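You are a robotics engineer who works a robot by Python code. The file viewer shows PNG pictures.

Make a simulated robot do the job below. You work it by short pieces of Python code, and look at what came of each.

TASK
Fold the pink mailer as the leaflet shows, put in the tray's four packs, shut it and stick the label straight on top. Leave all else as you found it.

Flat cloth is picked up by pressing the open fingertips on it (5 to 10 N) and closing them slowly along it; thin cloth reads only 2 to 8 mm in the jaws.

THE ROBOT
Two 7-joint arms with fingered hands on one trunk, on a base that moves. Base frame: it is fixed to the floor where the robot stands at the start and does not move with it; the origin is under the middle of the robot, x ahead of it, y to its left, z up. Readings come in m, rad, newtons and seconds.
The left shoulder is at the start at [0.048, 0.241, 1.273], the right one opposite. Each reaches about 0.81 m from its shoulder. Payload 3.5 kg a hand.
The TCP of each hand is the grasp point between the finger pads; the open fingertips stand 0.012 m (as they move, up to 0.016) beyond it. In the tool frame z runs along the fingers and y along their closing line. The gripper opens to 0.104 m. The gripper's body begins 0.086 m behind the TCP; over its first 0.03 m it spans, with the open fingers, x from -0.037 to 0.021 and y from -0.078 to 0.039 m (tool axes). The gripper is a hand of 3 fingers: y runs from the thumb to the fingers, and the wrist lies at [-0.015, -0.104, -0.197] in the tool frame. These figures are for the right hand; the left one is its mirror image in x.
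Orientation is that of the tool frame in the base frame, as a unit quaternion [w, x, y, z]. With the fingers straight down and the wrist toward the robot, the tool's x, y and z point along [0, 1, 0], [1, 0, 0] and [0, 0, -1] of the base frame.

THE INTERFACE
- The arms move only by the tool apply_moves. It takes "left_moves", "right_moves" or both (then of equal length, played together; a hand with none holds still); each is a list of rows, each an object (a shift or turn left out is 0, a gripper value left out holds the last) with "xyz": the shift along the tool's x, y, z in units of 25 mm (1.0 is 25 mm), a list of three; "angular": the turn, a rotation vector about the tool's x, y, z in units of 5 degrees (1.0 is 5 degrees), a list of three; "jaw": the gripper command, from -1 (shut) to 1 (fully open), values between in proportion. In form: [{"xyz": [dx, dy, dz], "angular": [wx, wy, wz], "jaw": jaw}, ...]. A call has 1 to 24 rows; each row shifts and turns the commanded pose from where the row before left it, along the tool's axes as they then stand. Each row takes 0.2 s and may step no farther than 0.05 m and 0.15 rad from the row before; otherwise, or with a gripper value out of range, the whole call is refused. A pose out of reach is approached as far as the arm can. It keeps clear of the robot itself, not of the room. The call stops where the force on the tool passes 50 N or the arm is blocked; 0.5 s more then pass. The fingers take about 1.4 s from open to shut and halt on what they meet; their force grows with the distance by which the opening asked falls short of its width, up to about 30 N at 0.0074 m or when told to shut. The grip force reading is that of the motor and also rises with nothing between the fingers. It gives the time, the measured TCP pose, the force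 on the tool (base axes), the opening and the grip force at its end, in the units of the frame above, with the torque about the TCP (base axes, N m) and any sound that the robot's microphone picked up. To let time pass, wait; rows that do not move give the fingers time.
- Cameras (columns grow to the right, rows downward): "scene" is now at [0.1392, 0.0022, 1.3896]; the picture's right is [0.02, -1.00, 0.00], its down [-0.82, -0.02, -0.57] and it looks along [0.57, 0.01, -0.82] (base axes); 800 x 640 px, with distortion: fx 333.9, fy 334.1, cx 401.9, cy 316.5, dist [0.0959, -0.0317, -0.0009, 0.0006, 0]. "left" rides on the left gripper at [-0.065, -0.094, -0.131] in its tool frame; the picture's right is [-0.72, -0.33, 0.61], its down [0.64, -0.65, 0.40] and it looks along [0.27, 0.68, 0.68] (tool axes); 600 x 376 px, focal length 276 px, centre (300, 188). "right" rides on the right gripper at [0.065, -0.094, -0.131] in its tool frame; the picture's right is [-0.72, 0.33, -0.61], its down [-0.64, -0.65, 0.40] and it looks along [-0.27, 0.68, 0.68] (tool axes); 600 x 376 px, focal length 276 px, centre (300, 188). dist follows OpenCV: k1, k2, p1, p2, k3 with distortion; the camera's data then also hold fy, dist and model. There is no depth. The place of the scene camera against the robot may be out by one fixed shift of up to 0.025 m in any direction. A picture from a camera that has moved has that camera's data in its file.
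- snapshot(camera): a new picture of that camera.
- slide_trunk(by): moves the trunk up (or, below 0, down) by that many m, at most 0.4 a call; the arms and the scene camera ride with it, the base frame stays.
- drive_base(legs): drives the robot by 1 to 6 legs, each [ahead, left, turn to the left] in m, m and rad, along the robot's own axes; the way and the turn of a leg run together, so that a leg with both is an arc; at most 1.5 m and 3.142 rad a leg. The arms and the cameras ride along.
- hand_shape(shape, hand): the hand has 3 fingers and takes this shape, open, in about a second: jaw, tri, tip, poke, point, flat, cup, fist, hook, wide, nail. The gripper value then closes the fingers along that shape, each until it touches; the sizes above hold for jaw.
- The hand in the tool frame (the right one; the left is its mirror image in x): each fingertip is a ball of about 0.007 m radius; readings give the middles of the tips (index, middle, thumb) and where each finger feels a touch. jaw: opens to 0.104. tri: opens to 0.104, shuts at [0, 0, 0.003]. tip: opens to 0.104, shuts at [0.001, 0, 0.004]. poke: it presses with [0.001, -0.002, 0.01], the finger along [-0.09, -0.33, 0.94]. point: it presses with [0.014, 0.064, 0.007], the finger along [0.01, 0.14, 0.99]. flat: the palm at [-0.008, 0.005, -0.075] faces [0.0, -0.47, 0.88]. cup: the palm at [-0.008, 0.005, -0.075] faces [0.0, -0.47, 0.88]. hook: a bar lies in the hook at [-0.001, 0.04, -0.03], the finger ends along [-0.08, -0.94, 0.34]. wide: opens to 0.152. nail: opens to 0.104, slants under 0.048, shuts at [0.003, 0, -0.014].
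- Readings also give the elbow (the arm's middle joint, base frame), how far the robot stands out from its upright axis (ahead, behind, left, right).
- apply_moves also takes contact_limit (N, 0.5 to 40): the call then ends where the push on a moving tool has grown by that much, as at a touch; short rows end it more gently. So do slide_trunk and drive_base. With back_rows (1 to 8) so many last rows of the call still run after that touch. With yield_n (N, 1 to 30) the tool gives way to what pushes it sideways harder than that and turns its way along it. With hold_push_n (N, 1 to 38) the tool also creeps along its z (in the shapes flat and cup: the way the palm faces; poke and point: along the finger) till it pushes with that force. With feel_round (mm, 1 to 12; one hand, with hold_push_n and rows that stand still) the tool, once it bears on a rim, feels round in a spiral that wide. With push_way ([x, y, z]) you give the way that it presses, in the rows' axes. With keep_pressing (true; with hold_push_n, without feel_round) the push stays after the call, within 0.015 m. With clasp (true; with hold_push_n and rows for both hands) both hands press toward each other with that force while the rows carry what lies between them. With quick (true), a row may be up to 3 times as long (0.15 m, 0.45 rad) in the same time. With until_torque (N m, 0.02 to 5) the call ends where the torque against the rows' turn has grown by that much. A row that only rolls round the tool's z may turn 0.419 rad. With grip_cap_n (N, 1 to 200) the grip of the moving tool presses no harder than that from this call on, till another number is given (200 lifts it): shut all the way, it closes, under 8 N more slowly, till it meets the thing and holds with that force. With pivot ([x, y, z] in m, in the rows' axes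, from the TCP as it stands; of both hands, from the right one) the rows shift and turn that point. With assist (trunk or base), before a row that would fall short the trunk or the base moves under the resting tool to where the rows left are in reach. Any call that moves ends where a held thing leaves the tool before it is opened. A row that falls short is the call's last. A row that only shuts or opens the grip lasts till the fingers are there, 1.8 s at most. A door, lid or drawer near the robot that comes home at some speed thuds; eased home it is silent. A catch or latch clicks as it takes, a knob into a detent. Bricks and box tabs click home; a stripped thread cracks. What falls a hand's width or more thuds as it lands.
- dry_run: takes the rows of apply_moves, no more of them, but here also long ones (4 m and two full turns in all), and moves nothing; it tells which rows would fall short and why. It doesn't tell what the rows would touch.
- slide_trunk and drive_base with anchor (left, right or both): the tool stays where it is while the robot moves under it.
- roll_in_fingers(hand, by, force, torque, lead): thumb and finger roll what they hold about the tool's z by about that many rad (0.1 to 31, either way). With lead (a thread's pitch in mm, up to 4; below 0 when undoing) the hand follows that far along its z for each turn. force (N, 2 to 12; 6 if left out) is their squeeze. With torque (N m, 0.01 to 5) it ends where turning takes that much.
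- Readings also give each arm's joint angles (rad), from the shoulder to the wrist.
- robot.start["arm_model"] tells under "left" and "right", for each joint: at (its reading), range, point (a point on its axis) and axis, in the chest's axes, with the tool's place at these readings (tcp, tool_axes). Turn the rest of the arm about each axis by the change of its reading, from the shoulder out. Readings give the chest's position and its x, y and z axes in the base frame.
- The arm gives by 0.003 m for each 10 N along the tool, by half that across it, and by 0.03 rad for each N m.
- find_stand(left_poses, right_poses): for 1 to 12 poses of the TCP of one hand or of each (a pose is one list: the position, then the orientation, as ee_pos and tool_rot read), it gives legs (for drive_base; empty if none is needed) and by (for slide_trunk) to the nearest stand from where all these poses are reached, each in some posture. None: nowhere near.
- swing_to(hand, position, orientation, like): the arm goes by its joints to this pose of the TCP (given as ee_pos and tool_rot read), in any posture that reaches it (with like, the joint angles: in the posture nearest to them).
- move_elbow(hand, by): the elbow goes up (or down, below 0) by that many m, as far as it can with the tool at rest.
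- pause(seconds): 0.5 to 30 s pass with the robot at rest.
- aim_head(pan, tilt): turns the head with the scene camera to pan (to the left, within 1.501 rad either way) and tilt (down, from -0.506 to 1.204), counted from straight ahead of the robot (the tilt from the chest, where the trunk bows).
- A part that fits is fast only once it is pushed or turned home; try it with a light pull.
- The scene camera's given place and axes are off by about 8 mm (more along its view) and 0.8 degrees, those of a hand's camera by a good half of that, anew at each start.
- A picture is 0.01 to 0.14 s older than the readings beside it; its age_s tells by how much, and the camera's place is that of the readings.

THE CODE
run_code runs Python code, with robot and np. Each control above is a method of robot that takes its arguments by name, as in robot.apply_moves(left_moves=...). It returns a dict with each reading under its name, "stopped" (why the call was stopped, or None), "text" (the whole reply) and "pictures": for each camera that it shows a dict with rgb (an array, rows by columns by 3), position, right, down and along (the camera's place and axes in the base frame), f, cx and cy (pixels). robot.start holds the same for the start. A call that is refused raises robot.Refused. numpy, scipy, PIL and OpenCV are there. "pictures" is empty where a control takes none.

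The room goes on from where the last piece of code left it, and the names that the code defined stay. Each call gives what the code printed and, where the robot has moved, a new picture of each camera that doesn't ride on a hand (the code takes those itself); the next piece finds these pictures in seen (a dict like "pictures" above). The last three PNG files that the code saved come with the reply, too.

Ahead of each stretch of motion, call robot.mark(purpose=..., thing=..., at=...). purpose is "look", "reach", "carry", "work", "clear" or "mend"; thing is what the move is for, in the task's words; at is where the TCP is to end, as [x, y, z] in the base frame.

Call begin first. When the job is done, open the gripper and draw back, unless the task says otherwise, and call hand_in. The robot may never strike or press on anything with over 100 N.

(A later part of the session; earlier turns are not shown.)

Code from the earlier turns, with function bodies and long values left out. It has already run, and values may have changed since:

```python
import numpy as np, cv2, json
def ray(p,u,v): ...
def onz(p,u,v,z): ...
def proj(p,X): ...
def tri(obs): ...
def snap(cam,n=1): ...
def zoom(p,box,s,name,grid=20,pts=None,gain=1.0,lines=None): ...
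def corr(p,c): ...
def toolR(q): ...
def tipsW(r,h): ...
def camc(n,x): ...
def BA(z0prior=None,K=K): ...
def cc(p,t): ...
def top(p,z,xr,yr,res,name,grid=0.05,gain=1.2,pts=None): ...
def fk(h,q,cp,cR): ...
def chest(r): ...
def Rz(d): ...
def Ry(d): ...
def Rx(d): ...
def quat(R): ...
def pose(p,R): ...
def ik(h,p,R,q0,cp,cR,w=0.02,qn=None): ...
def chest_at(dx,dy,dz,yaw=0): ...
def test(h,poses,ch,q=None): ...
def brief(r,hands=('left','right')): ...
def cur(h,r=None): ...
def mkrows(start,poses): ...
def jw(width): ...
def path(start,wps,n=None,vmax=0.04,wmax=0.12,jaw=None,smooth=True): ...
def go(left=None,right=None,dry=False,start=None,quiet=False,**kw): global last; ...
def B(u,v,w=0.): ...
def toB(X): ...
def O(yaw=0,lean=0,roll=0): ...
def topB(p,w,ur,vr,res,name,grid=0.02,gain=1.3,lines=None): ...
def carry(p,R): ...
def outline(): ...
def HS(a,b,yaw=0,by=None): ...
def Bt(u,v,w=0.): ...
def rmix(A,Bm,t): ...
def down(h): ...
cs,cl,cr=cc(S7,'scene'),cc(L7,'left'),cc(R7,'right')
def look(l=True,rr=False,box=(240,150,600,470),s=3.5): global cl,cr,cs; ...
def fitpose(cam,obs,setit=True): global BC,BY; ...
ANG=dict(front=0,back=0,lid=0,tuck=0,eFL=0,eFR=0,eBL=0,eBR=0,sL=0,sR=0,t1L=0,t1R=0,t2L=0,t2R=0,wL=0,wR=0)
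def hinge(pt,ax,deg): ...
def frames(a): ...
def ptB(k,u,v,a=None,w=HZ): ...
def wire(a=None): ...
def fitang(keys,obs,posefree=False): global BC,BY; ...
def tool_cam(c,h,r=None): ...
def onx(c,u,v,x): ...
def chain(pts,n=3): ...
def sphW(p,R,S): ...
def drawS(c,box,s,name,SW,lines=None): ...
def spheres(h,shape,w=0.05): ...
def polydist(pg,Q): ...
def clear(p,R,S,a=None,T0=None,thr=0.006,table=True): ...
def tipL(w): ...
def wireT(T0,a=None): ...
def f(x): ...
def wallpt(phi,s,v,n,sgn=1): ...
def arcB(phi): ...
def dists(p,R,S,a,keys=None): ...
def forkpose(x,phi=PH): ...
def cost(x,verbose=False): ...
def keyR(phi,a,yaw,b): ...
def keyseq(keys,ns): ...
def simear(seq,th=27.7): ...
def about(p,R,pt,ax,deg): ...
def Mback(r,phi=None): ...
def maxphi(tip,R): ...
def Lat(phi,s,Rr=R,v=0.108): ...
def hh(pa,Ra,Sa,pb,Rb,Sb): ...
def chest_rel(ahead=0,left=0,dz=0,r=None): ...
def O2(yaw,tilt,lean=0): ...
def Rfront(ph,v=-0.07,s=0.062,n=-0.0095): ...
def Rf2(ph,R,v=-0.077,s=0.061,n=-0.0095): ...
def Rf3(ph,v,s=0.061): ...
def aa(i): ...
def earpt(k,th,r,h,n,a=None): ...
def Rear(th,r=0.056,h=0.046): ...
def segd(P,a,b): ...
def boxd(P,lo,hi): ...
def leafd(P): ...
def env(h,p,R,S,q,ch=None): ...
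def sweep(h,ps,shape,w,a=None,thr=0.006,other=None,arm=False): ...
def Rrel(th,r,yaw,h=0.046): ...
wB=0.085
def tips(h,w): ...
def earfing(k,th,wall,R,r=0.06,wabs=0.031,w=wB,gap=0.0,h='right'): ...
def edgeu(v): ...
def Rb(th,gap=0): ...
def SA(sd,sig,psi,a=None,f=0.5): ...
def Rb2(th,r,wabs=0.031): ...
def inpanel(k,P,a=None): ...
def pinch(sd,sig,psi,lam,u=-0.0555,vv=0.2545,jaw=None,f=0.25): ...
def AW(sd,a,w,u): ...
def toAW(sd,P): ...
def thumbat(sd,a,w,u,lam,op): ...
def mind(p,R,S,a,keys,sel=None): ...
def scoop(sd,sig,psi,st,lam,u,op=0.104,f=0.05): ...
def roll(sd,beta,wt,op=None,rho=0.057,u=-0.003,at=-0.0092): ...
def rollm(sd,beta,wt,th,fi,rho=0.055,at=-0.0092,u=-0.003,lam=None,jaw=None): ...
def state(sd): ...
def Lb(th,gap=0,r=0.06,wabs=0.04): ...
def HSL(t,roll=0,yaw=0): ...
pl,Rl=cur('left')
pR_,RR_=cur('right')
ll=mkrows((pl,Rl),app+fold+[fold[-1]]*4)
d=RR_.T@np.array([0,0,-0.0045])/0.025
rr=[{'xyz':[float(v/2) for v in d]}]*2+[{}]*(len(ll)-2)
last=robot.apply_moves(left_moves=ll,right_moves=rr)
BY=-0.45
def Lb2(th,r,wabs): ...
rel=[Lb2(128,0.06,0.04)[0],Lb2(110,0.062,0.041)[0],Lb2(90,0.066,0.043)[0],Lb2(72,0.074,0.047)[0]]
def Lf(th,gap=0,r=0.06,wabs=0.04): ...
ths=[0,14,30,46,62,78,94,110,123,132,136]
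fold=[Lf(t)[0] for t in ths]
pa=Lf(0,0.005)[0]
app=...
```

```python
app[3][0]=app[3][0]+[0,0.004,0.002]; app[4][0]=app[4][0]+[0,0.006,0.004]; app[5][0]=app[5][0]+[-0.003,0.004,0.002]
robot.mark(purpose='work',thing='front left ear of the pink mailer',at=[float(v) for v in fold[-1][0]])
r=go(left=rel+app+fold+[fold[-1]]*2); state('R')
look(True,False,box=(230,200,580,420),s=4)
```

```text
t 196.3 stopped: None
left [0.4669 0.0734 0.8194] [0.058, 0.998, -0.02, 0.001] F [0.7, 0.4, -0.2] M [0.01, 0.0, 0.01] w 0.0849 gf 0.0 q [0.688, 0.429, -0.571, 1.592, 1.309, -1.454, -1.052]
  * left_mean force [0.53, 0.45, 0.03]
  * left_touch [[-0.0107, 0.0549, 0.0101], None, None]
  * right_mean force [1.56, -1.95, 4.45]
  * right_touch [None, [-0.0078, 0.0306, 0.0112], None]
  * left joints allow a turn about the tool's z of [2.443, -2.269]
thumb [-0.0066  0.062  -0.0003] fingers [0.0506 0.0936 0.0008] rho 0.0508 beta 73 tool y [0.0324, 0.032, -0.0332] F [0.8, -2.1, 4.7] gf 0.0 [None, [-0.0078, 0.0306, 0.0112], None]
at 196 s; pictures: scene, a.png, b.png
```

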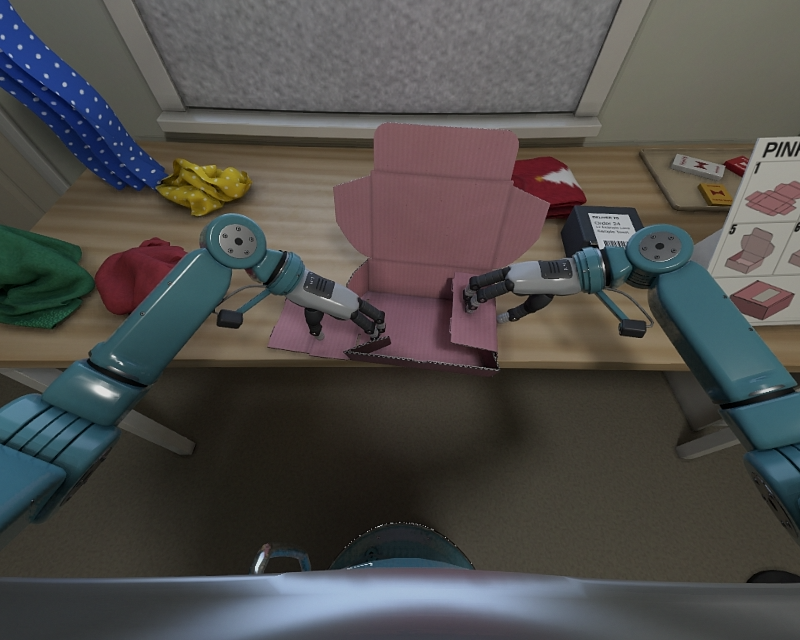

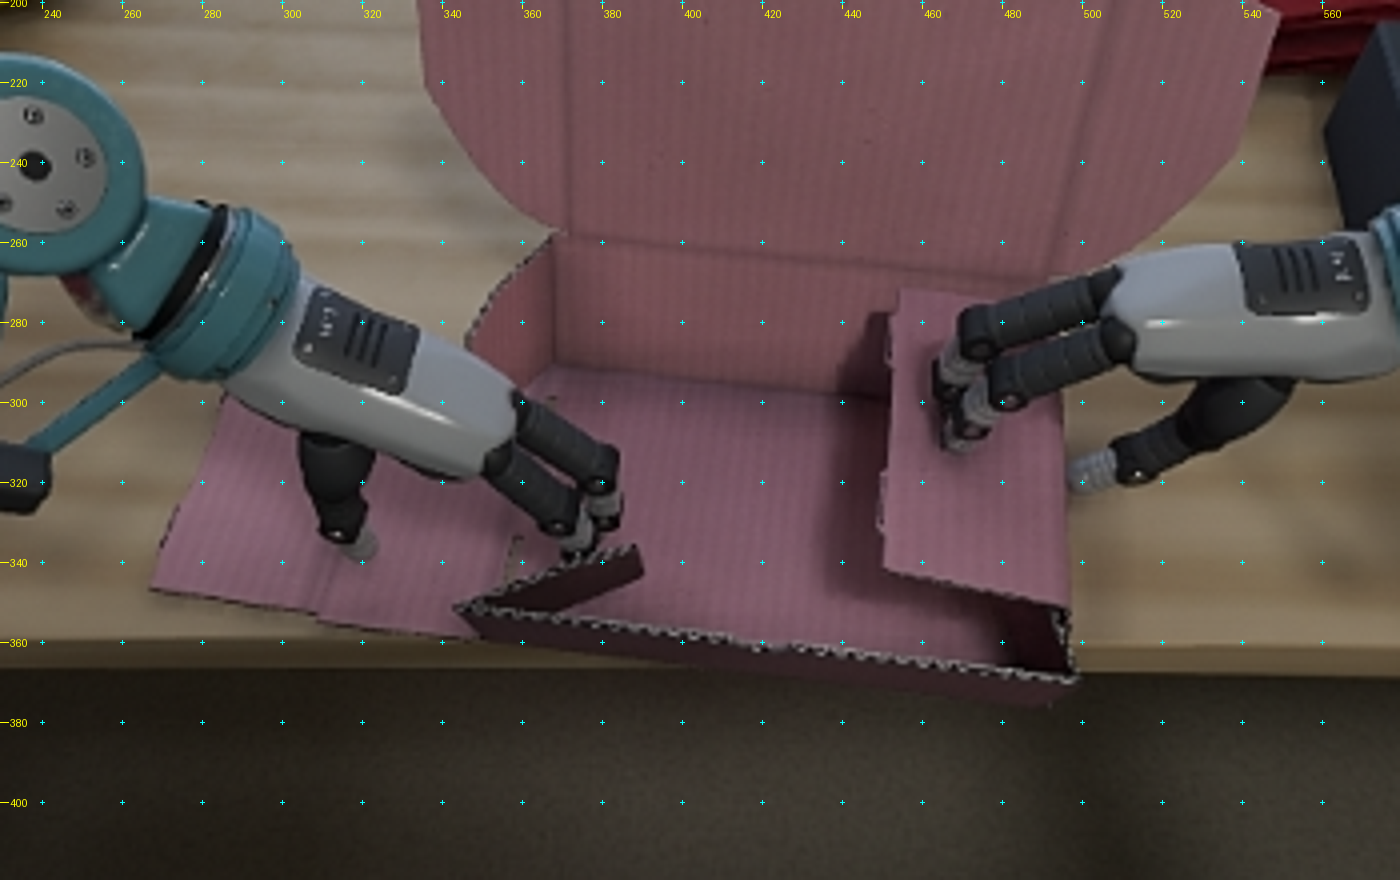

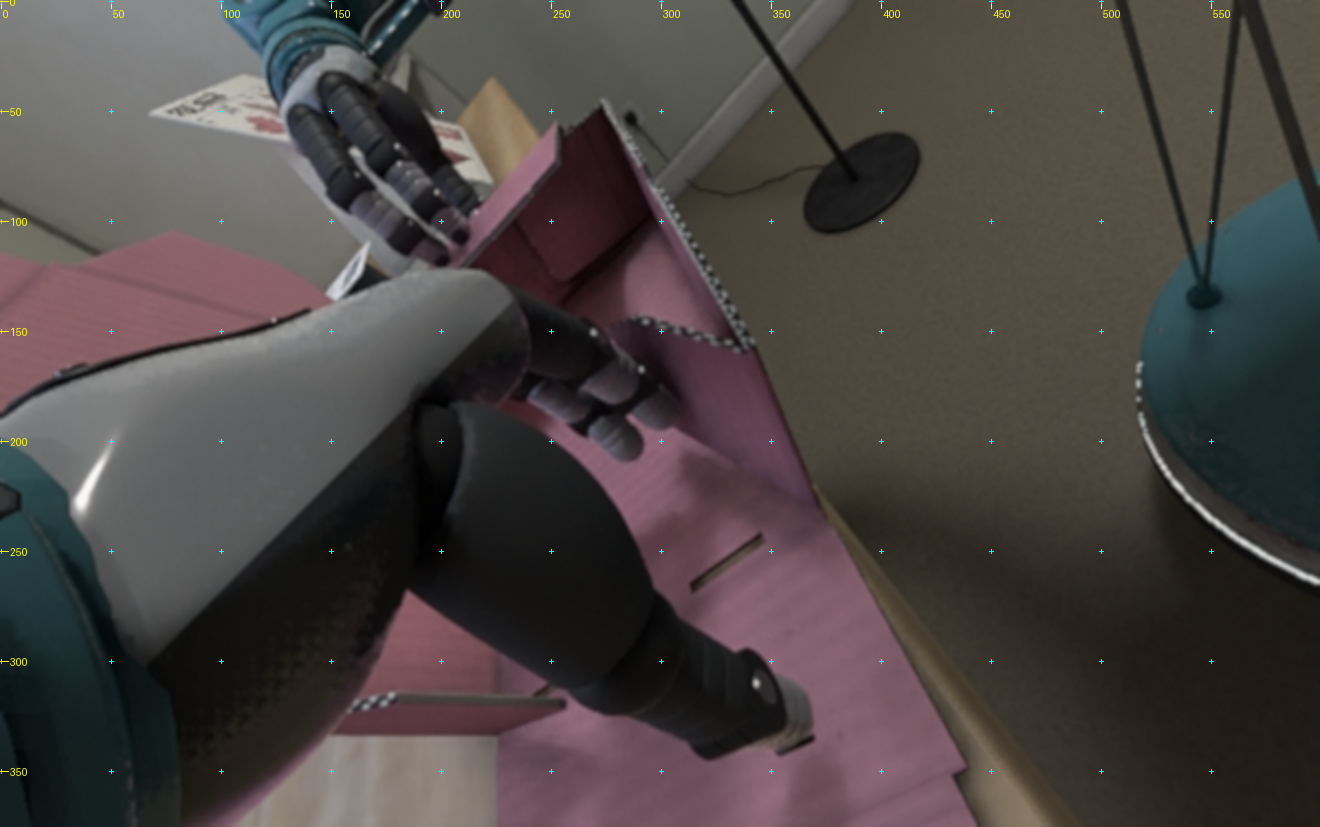

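```python
cr=cc(snap('right',3),'right')
ANG.update(eFL=135)
obs=[(cs,'t2L',-0.0742,0.273,(266.8,346.7)),(cs,'sL',-0.08,0.1955,(308.5,354.3)),(cl,'floor',-0.042,0.1167,(330.5,255)),(cl,'sL',-0.08,0.1955,(438,349.5)),(cs,'floor',0.0787,0.1193,(368.5,290.5)),(cs,'front',-0.1525,-0.1193,(498.5,369.3)),(cs,'front',-0.1525,0.1193,(343,351)),(cl,'front',-0.1525,0.1193,(343,158)),(cl,'front',-0.1525,-0.1193,(274,45)),(cs,'back',0.1505,0.114,(369,257)),(cs,'back',0.1505,-0.114,(492,268.5))]
fitang(['front','back'],obs,posefree=True)
fitang(['sR','t2R'],[(cs,'t2R',0.0737,-0.273,(454.5,271.5)),(cs,'t2R',-0.0742,-0.273,(450.3,341.5)),(cs,'t2R',-0.077,-0.2025,(497,351)),(cl,'t2R',-0.0742,-0.273,(254,56))])
fitang(['eFL','eBL'],[(cs,'eFL',-0.136,0.194,(388,336)),(cs,'eFL',-0.082,0.194,(390.5,343.5)),(cl,'eBL',0.082,0.194,(256,321)),(cl,'eBL',0.134,0.194,(179,316))])
zoom(cs,(230,200,580,420),4,'a.png',lines=wire()); zoom(cl,(0,0,600,376),2.2,'b.png',lines=wire(),grid=50); zoom(cr,(0,0,600,376),2.2,'c.png',lines=wire(),grid=50)
state('R'); print(last['right_ee_pos'],last['right_tool_rot'])
```

```text
{'front': np.float64(70.7), 'back': np.float64(69.7)} (array([ 0.5096, -0.0567,  0.78  ]), np.float64(-4.686094396004062)) res [-0.2 -0.1  0.3 -0.1 -0.5  3.2  0.5 -0.  -0.7 -0.8  0.9  0.1  0.2  0.2 -0.6 -1.5 -2.3 -3.5  1.2  0.3 -0.6  0.3]
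{'sR': np.float64(94.6), 't2R': np.float64(70.8)}  res [ 1.5 -3.   2.6 -1.5  0.9 -0.2 -8.  10.9]
{'eFL': np.float64(152.1), 'eBL': np.float64(73.3)}  res [ 1.1  0.2  0.6 -0.9 -0.4 -2.9 -5.6  1.7]
thumb [-0.0064  0.062  -0.0007] fingers [ 0.0508  0.0936 -0.0038] rho 0.0509 beta 73 tool y [0.0324, 0.032, -0.0332] F [0.8, -2.1, 4.7] gf 0.0 [None, [-0.0078, 0.0306, 0.0112], None]
[0.4974, -0.158, 0.8607] [0.012, 0.008, 0.966, 0.258]
at 196 s; pictures: a.png, b.png, c.png
```

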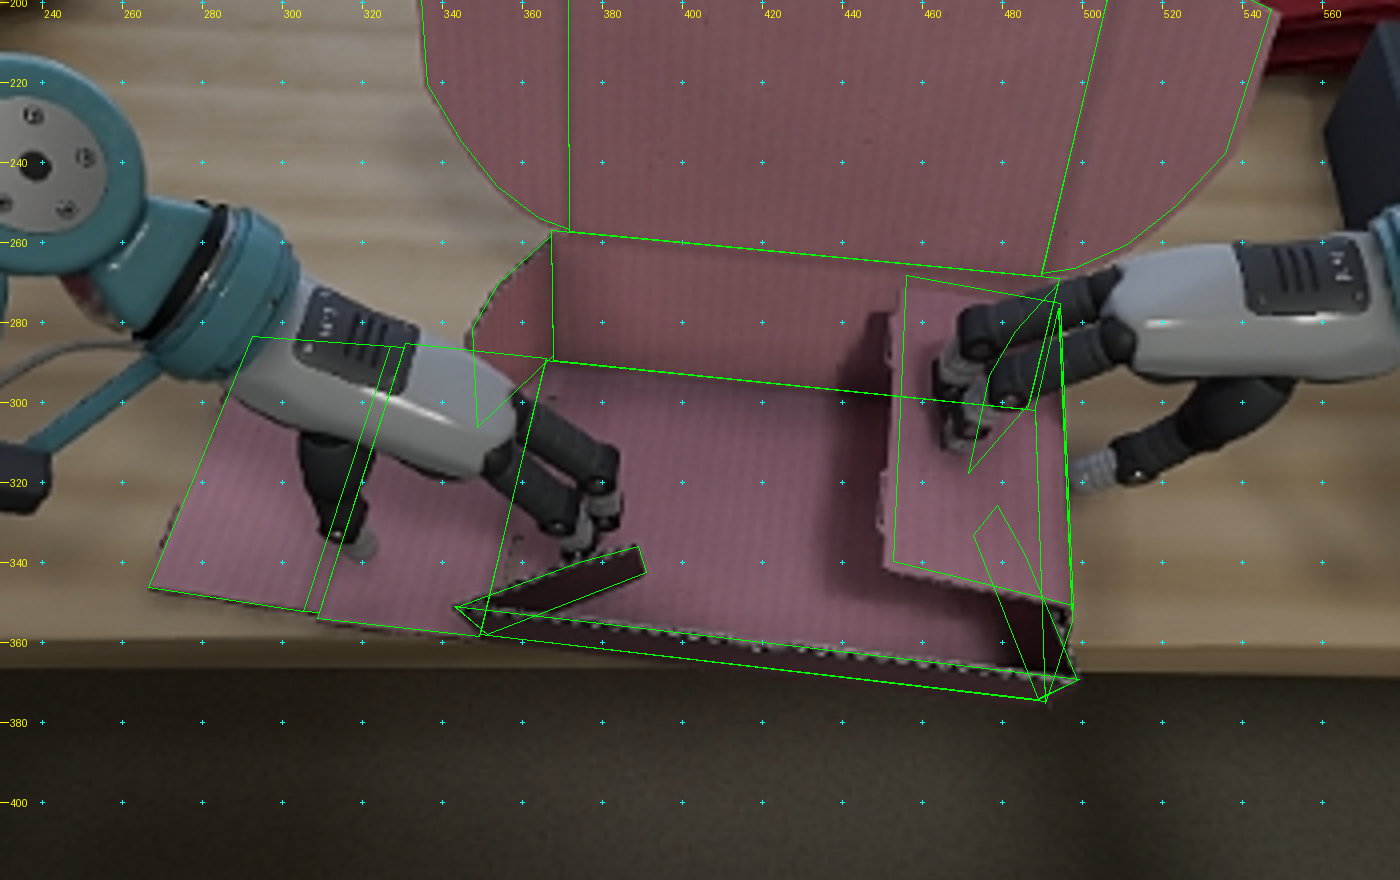

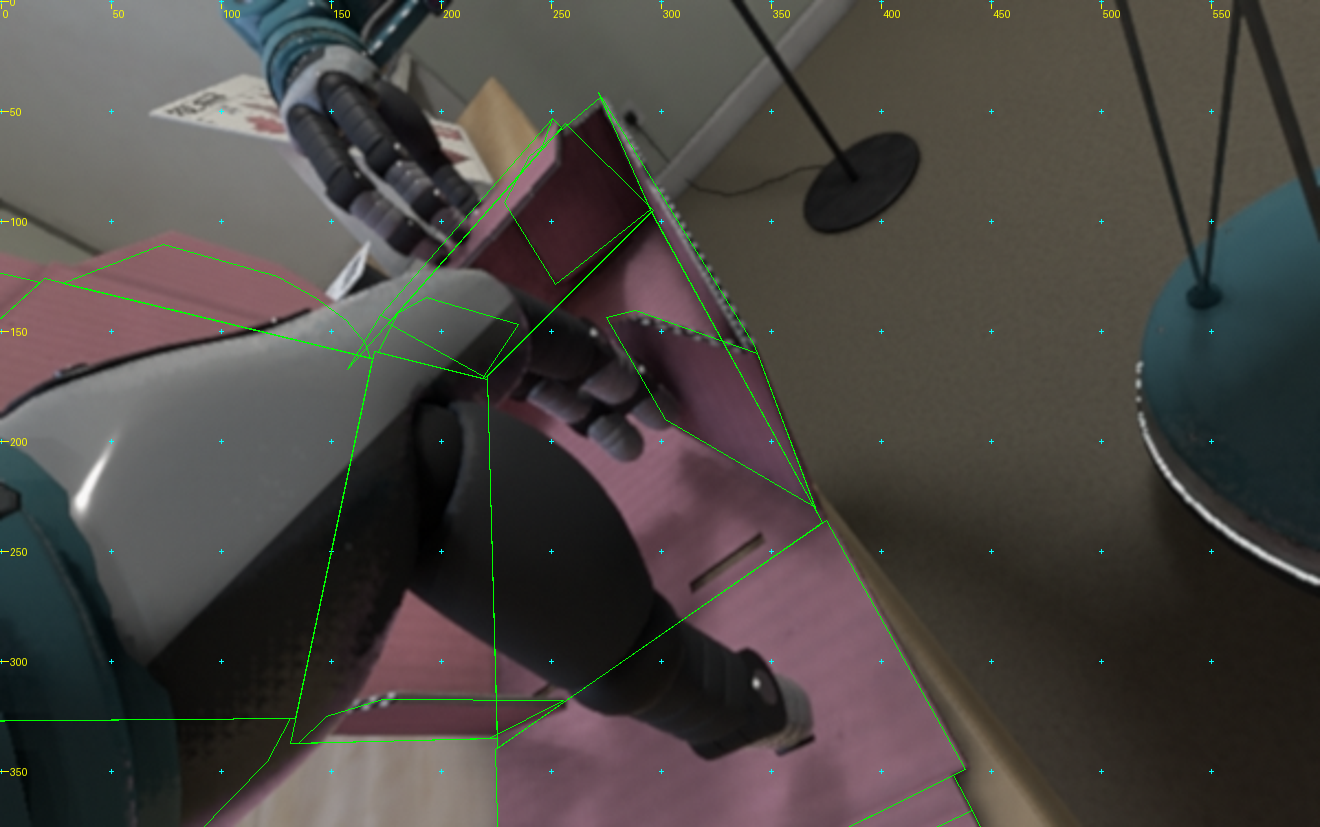

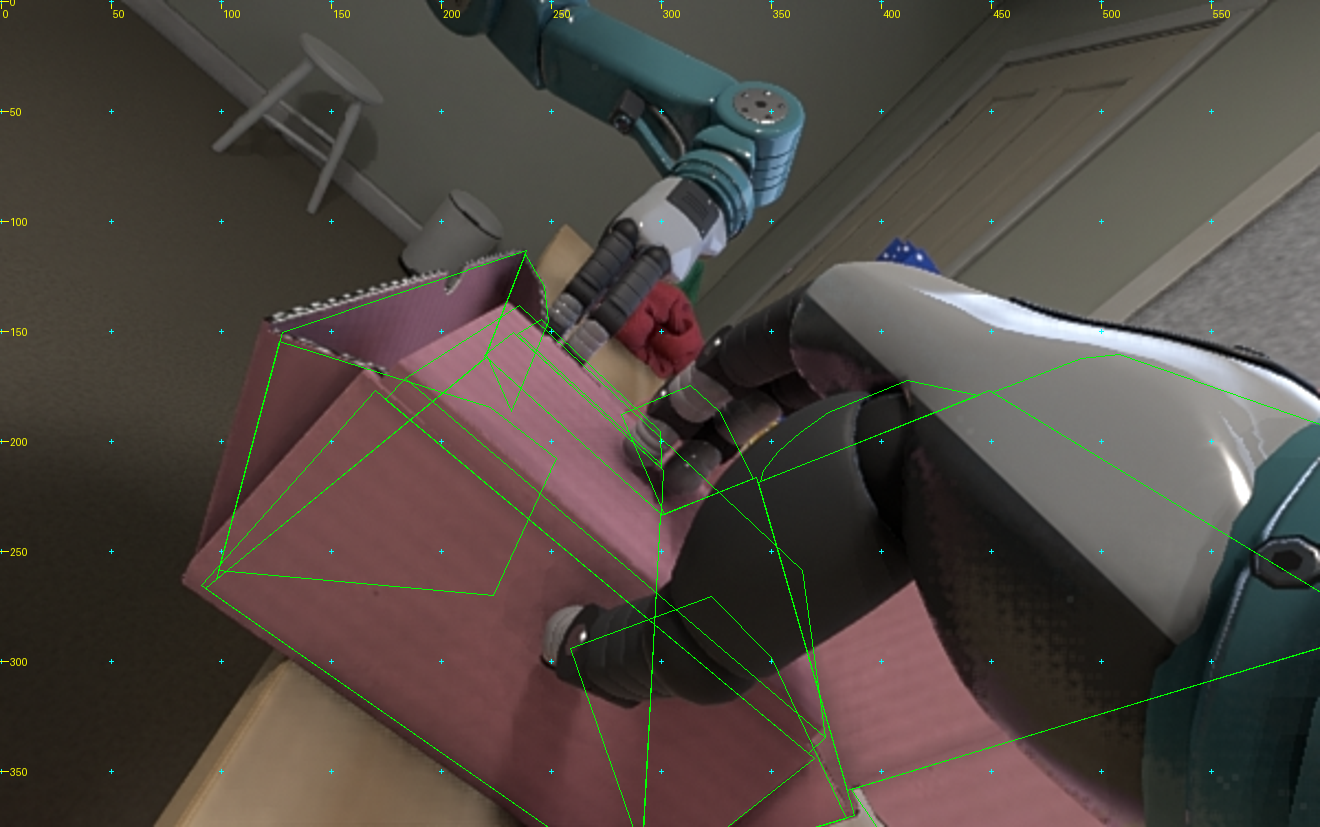

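```python
ANG.update(eFL=83,eBL=73,sR=97,t2R=68)
def Lf2(th,r,wabs): return earfing('eFL',th,70,O(-88,7),r=r,wabs=wabs,h='left')
for k,pts in (('eFL',[(-0.147,0.17),(-0.136,0.194)]),('eBL',[(0.145,0.17),(0.134,0.194)])):
    print(k,[np.round(ptB(k,u,v),4) for u,v in pts])
wE=0.064; RE=HSL(16,6,4); SE=spheres('left','jaw',wE)
for z in np.arange(0.11,0.08,-0.0005):
    pE=B(-0.001,0.1225,z)
    if min(mind(pE,RE,SE,ANG,['eFL']),mind(pE,RE,SE,ANG,['eBL']))<=0: break
print(z,clear(pE,RE,SE,thr=0.02))
rel=[Lf2(143,0.058,0.04)[0],Lf2(124,0.06,0.043)[0],Lf2(104,0.063,0.05)[0],Lf2(86,0.066,0.062)[0]]
pl,Rl=cur('left'); Rl2=rel[-1][1]
app=path(rel[-1][:2],[(B(-0.015,0.195,0.105),rmix(Rl2,RE,0.2)),(B(-0.005,0.165,0.118),rmix(Rl2,RE,0.6)),(pE+[0,0.004,0.016],RE),(pE+[0,0,0.005],RE)],vmax=0.03,wmax=0.135,smooth=False)
for i,q in enumerate(app): q[2]=jw(wE) if i>=2 else None
sweep('left',rel+app,'jaw',wB,a=lambda i:dict(ANG,eFL=[143,124,104,86][i] if i<4 else 83),thr=0.012,arm=True)
print(len(rel+app),toB(pl))
```

```text
eFL [array([-0.0538,  0.1255,  0.0831]), array([-0.0277,  0.1284,  0.0806])]
eBL [array([0.0562, 0.1341, 0.081 ]), array([0.0308, 0.1411, 0.0786])]
0.09199999999999998 eFL:t1+[-0] eBL:m2+[1]
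0 [-0.044  0.128  0.038] eFL:i0_[-0]  |  q4 1.54 q6 -1.46
1 [-0.032  0.142  0.041] eFL:i0_[-0]  |  q4 1.47 q6 -1.48
2 [-0.025  0.162  0.048] eFL:i0_[-0]  |  q4 1.44 q6 -1.51
3 [-0.027  0.182  0.06 ] eFL:i3_[-1]  |  q4 1.45 q6 -1.54
4 [-0.023  0.187  0.076] eFL:i0_[3]  |  q4 1.41 q6 -1.55
5 [-0.018  0.192  0.093]   |  q4 1.38 q6 -1.56
6 [-0.014  0.193  0.106]   |  q4 1.35 q6 -1.55
7 [-0.013  0.188  0.108]   |  q4 1.34 q6 -1.51
8 [-0.011  0.182  0.11 ]   |  q4 1.34 q6 -1.47
9 [-0.009  0.177  0.113]   |  q4 1.35 q6 -1.43
10 [-0.007  0.171  0.115]   |  q4 1.37 q6 -1.37
11 [-0.005  0.166  0.118]   |  q4 1.40 q6 -1.31
12 [-0.004  0.159  0.116]   |  q4 1.44 q6 -1.25
13 [-0.004  0.152  0.115]   |  q4 1.48 q6 -1.17
14 [-0.003  0.145  0.113]   |  q4 1.52 q6 -1.10
15 [-0.002  0.138  0.111]   |  q4 1.57 q6 -1.02
16 [-0.002  0.131  0.109]   |  q4 1.62 q6 -0.94
17 [-0.001  0.123  0.097] eFL:t1+[5] eBL:m2+[6]  |  q4 1.61 q6 -0.88
18 [-0.0532  0.1261  0.0394]
at 196 s; pictures: none, as the robot has not moved
```

```python
for q in app[0:1]: q[0]=q[0]+[0,0.004,0.003]
app[-1][0]=app[-1][0]+[0,-0.002,0.004]; app.append([pE+[0,-0.004,0.006],RE,None])
robot.mark(purpose='reach',thing='left ears of the pink mailer',at=[float(v) for v in pE])
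r=go(left=rel+app); state('R')
look(True,True,box=(230,200,580,420),s=4)
```

```text
t 200.5 stopped: None
left [0.5177 0.0624 0.8773] [0.445, 0.597, 0.529, -0.407] F [0.7, -0.6, 0.2] M [-0.06, -0.01, 0.02] w 0.0639 gf 0.0 q [0.274, 0.272, -0.131, 1.613, 1.538, -0.88, 0.058]
  * right_touch [None, [-0.0085, 0.031, 0.0118], None]
  * left joints allow a turn about the tool's z of [1.396, -2.967]
thumb [-0.006  0.063 -0.001] fingers [ 0.0515  0.094  -0.0038] rho 0.0517 beta 73 tool y [0.0324, 0.0319, -0.0332] F [0.5, -2.5, 4.8] gf 0.1 [None, [-0.0085, 0.031, 0.0118], None]
at 200 s; pictures: scene, a.png, b.png, c.png
```

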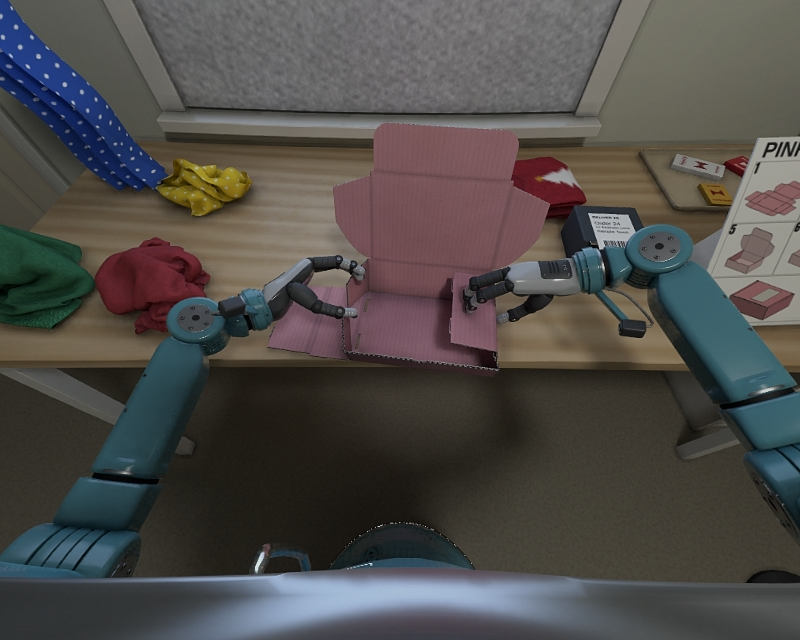

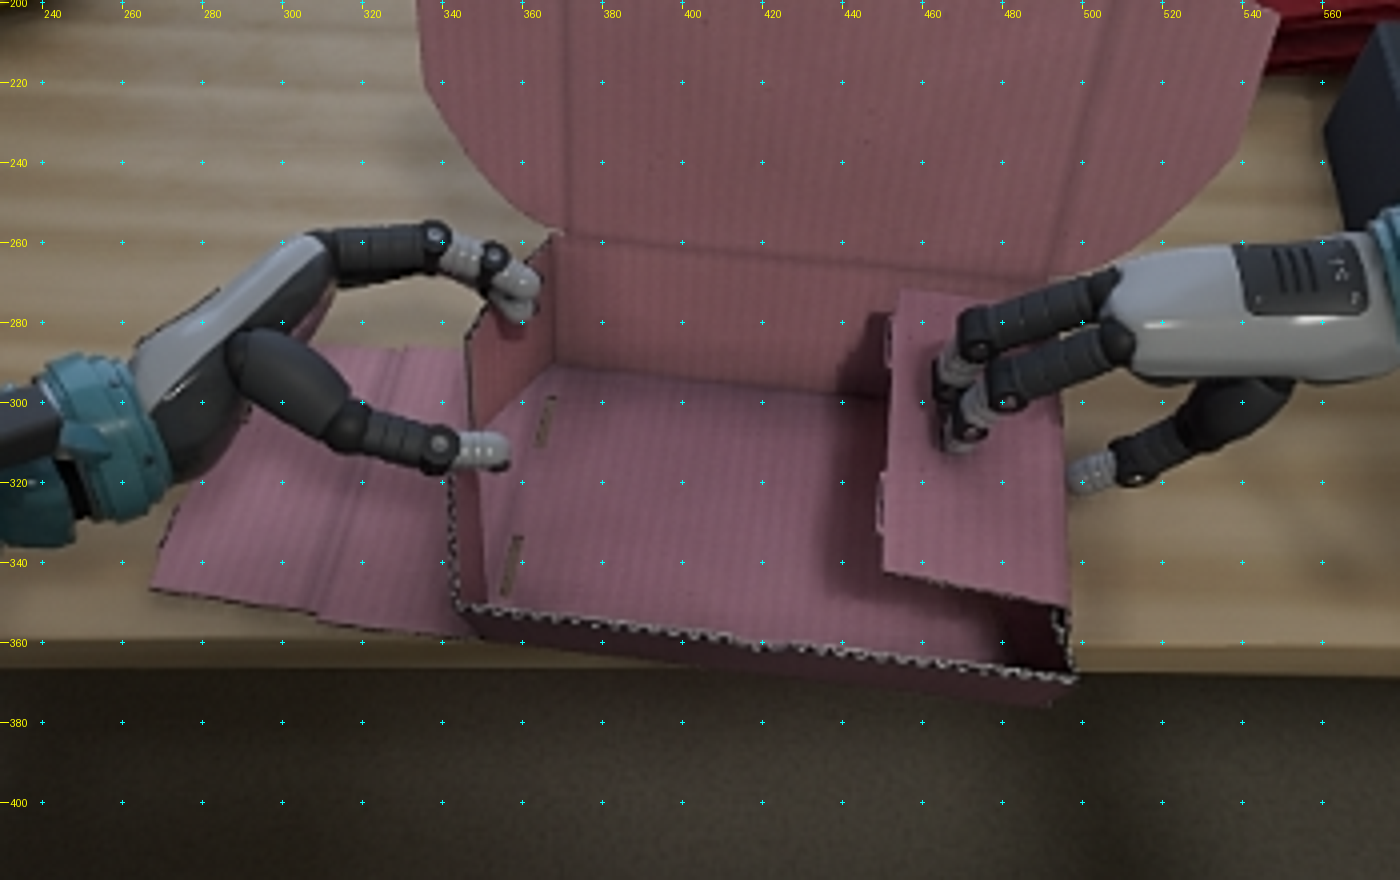

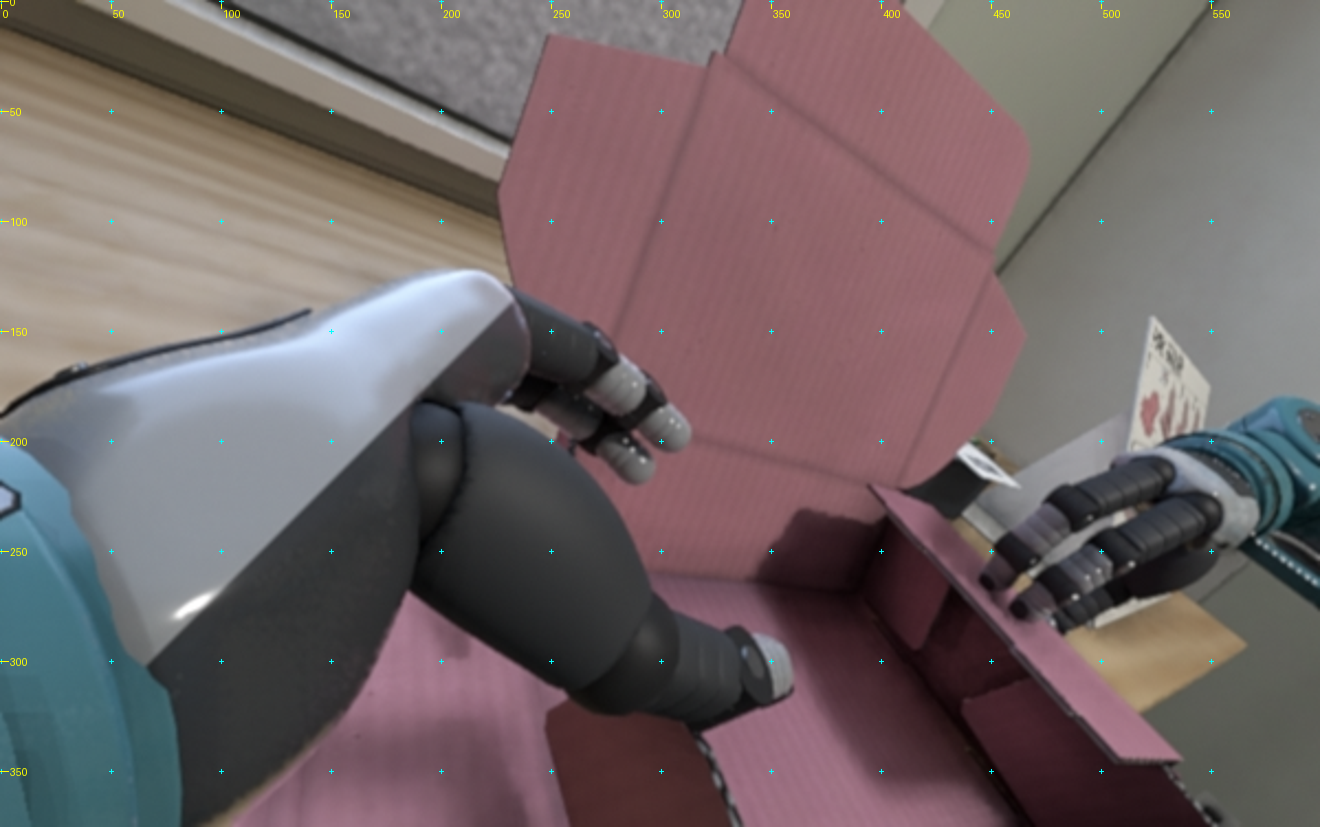

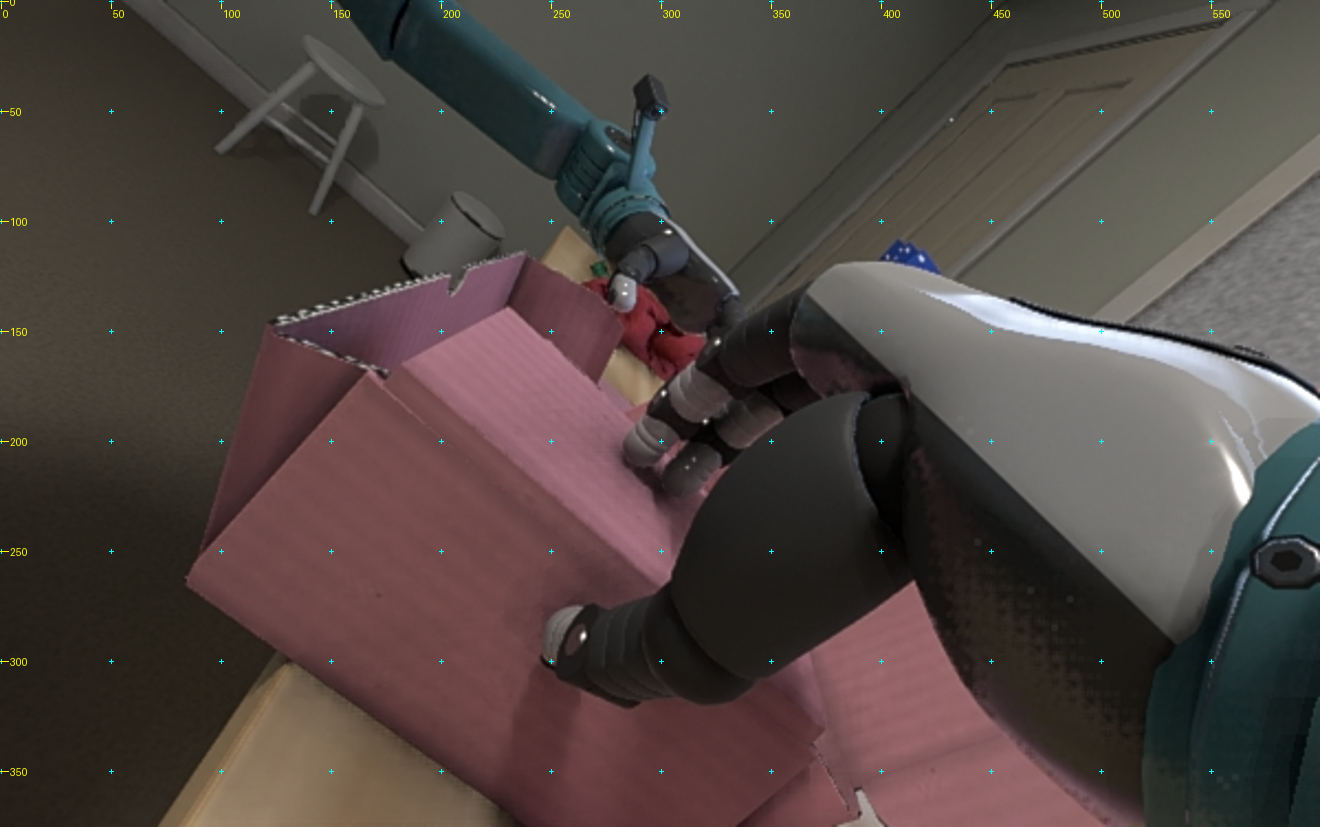

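```python
fitang(['eFL'],[(cl,'eFL',-0.136,0.194,(312,333)),(cl,'eFL',-0.082,0.194,(248,323)),(cr,'eFL',-0.136,0.194,(283,145)),(cr,'eFL',-0.147,0.17,(270,131))])
pl,Rl=cur('left'); print(toB(pl),[np.round(toB(t),4) for t in tipsW(last,'left')]); print(clear(pl,Rl,SE,thr=0.02))
for k,pts in (('eFL',[(-0.147,0.17),(-0.136,0.194)]),('eBL',[(0.145,0.17),(0.134,0.194)])):
    print(k,[np.round(ptB(k,u,v),4) for u,v in pts])
zoom(cl,(0,0,600,376),2.2,'b.png',lines=wire(),grid=50); zoom(cs,(300,230,520,390),6,'a.png',lines=wire())
```

```text
{'eFL': np.float64(77.0)}  res [-14.3 -35.9   2.7  -0.3   2.5   1.4   3.1   1.7]
[-0.0017  0.1193  0.0973] [array([0.0361, 0.1149, 0.106 ]), array([0.0383, 0.1196, 0.0901]), array([-0.0406,  0.1139,  0.0927])]
eFL:t2+[7] eBL:m3+[7]
eFL [array([-0.0547,  0.1307,  0.0828]), array([-0.029 ,  0.136 ,  0.0802])]
eBL [array([0.0562, 0.1341, 0.081 ]), array([0.0308, 0.1411, 0.0786])]
at 200 s; pictures: b.png, a.png
```

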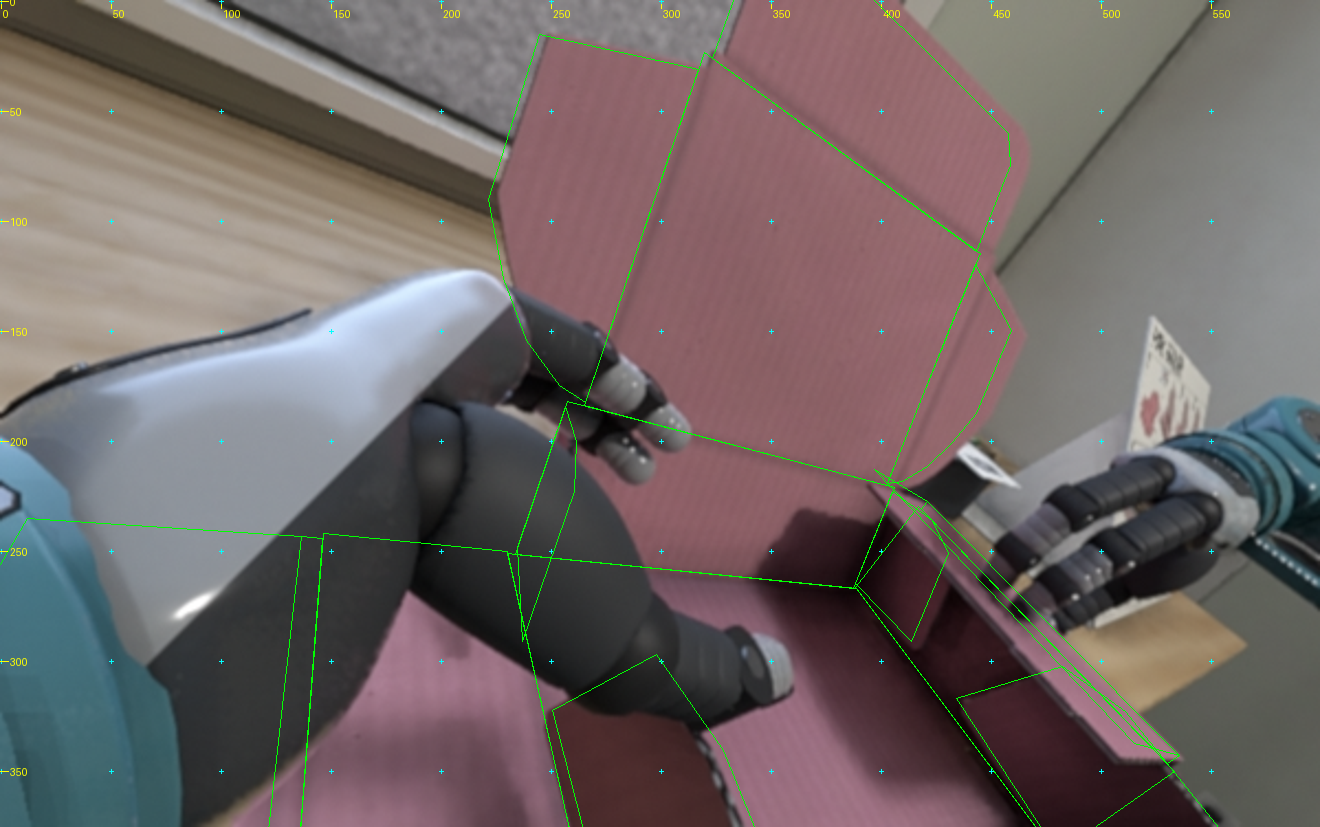

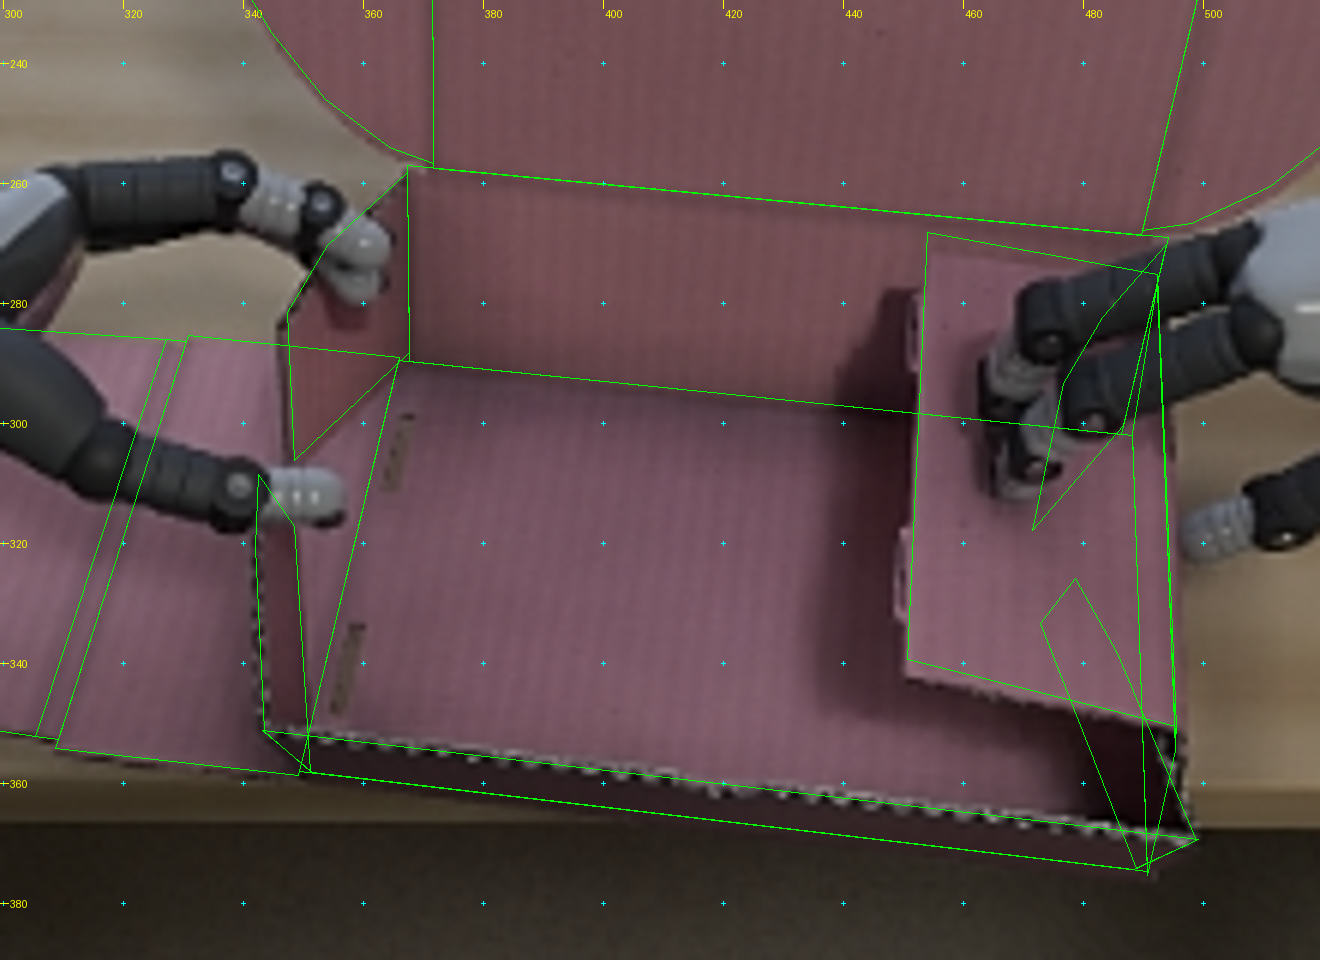

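```python
robot.mark(purpose='work',thing='front and back walls of the pink mailer',at=[float(v) for v in B(0,0.125,0.075)])
pl,Rl=cur('left'); pR_,RR_=cur('right')
ps=[[B(-0.0017,0.1245,0.093),RE,None],[B(-0.0017,0.1255,0.089),RE,None],[B(-0.0017,0.1255,0.0875),RE,jw(0.056)],[B(-0.0017,0.1255,0.086),RE,jw(0.048)],[B(-0.0017,0.1255,0.0845),RE,jw(0.042)],[B(-0.0017,0.1255,0.083),RE,None],[B(-0.0017,0.1255,0.083),RE,None],[B(-0.0017,0.1255,0.083),RE,None]]
ll=mkrows((pl,Rl),ps)
d=RR_.T@(Rz(BY)@np.array([0,-0.005,0.002]))/0.025
rr=[{}]*2+[{'xyz':[float(v/3) for v in d]}]*3+[{}]*3
last=robot.apply_moves(left_moves=ll,right_moves=rr); brief(last); state('R')
print([np.round(toB(t),4) for t in tipsW(last,'left')])
look(True,True,box=(300,230,520,390),s=6)
```

```text
t 201.9 stopped: stopped in row 6 (left hand): the held thing left the tool; the commanded pose is now the measured one
left [0.5187 0.0688 0.8672] [0.445, 0.597, 0.532, -0.403] F [-1.1, 0.7, 2.2] M [0.04, -0.08, 0.04] w 0.0343 gf 0.0 q [0.271, 0.272, -0.12, 1.583, 1.555, -0.881, 0.016]
right [ 0.4964 -0.1584  0.863 ] [0.009, 0.006, 0.966, 0.257] F [0.2, -1.6, 2.7] M [0.08, -0.03, 0.01] w 0.0497 gf 0.0 q [0.593, 0.539, -0.375, 1.499, 1.74, -1.332, -1.279]
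  * left_touch [None, [0.0174, 0.0421, -0.0029], None]
  * right_touch [None, [-0.0087, 0.0311, 0.0123], None]
  * left joints allow a turn about the tool's z of [1.396, -2.793]
  * right joints allow a turn about the tool's z of [2.618, -2.094]
  * stopped in row 6 (left hand) the held thing left the tool; the commanded pose is now the measured one
thumb [-0.0069  0.0643 -0.0016] fingers [ 0.0507  0.0952 -0.0044] rho 0.0513 beta 72 tool y [0.0324, 0.0319, -0.0332] F [0.2, -1.6, 2.7] gf 0.0 [None, [-0.0087, 0.0311, 0.0123], None]
[array([0.0255, 0.1211, 0.0943]), array([0.0282, 0.1266, 0.0778]), array([-0.0275,  0.1217,  0.0835])]
at 202 s; pictures: scene, a.png, b.png, c.png
```

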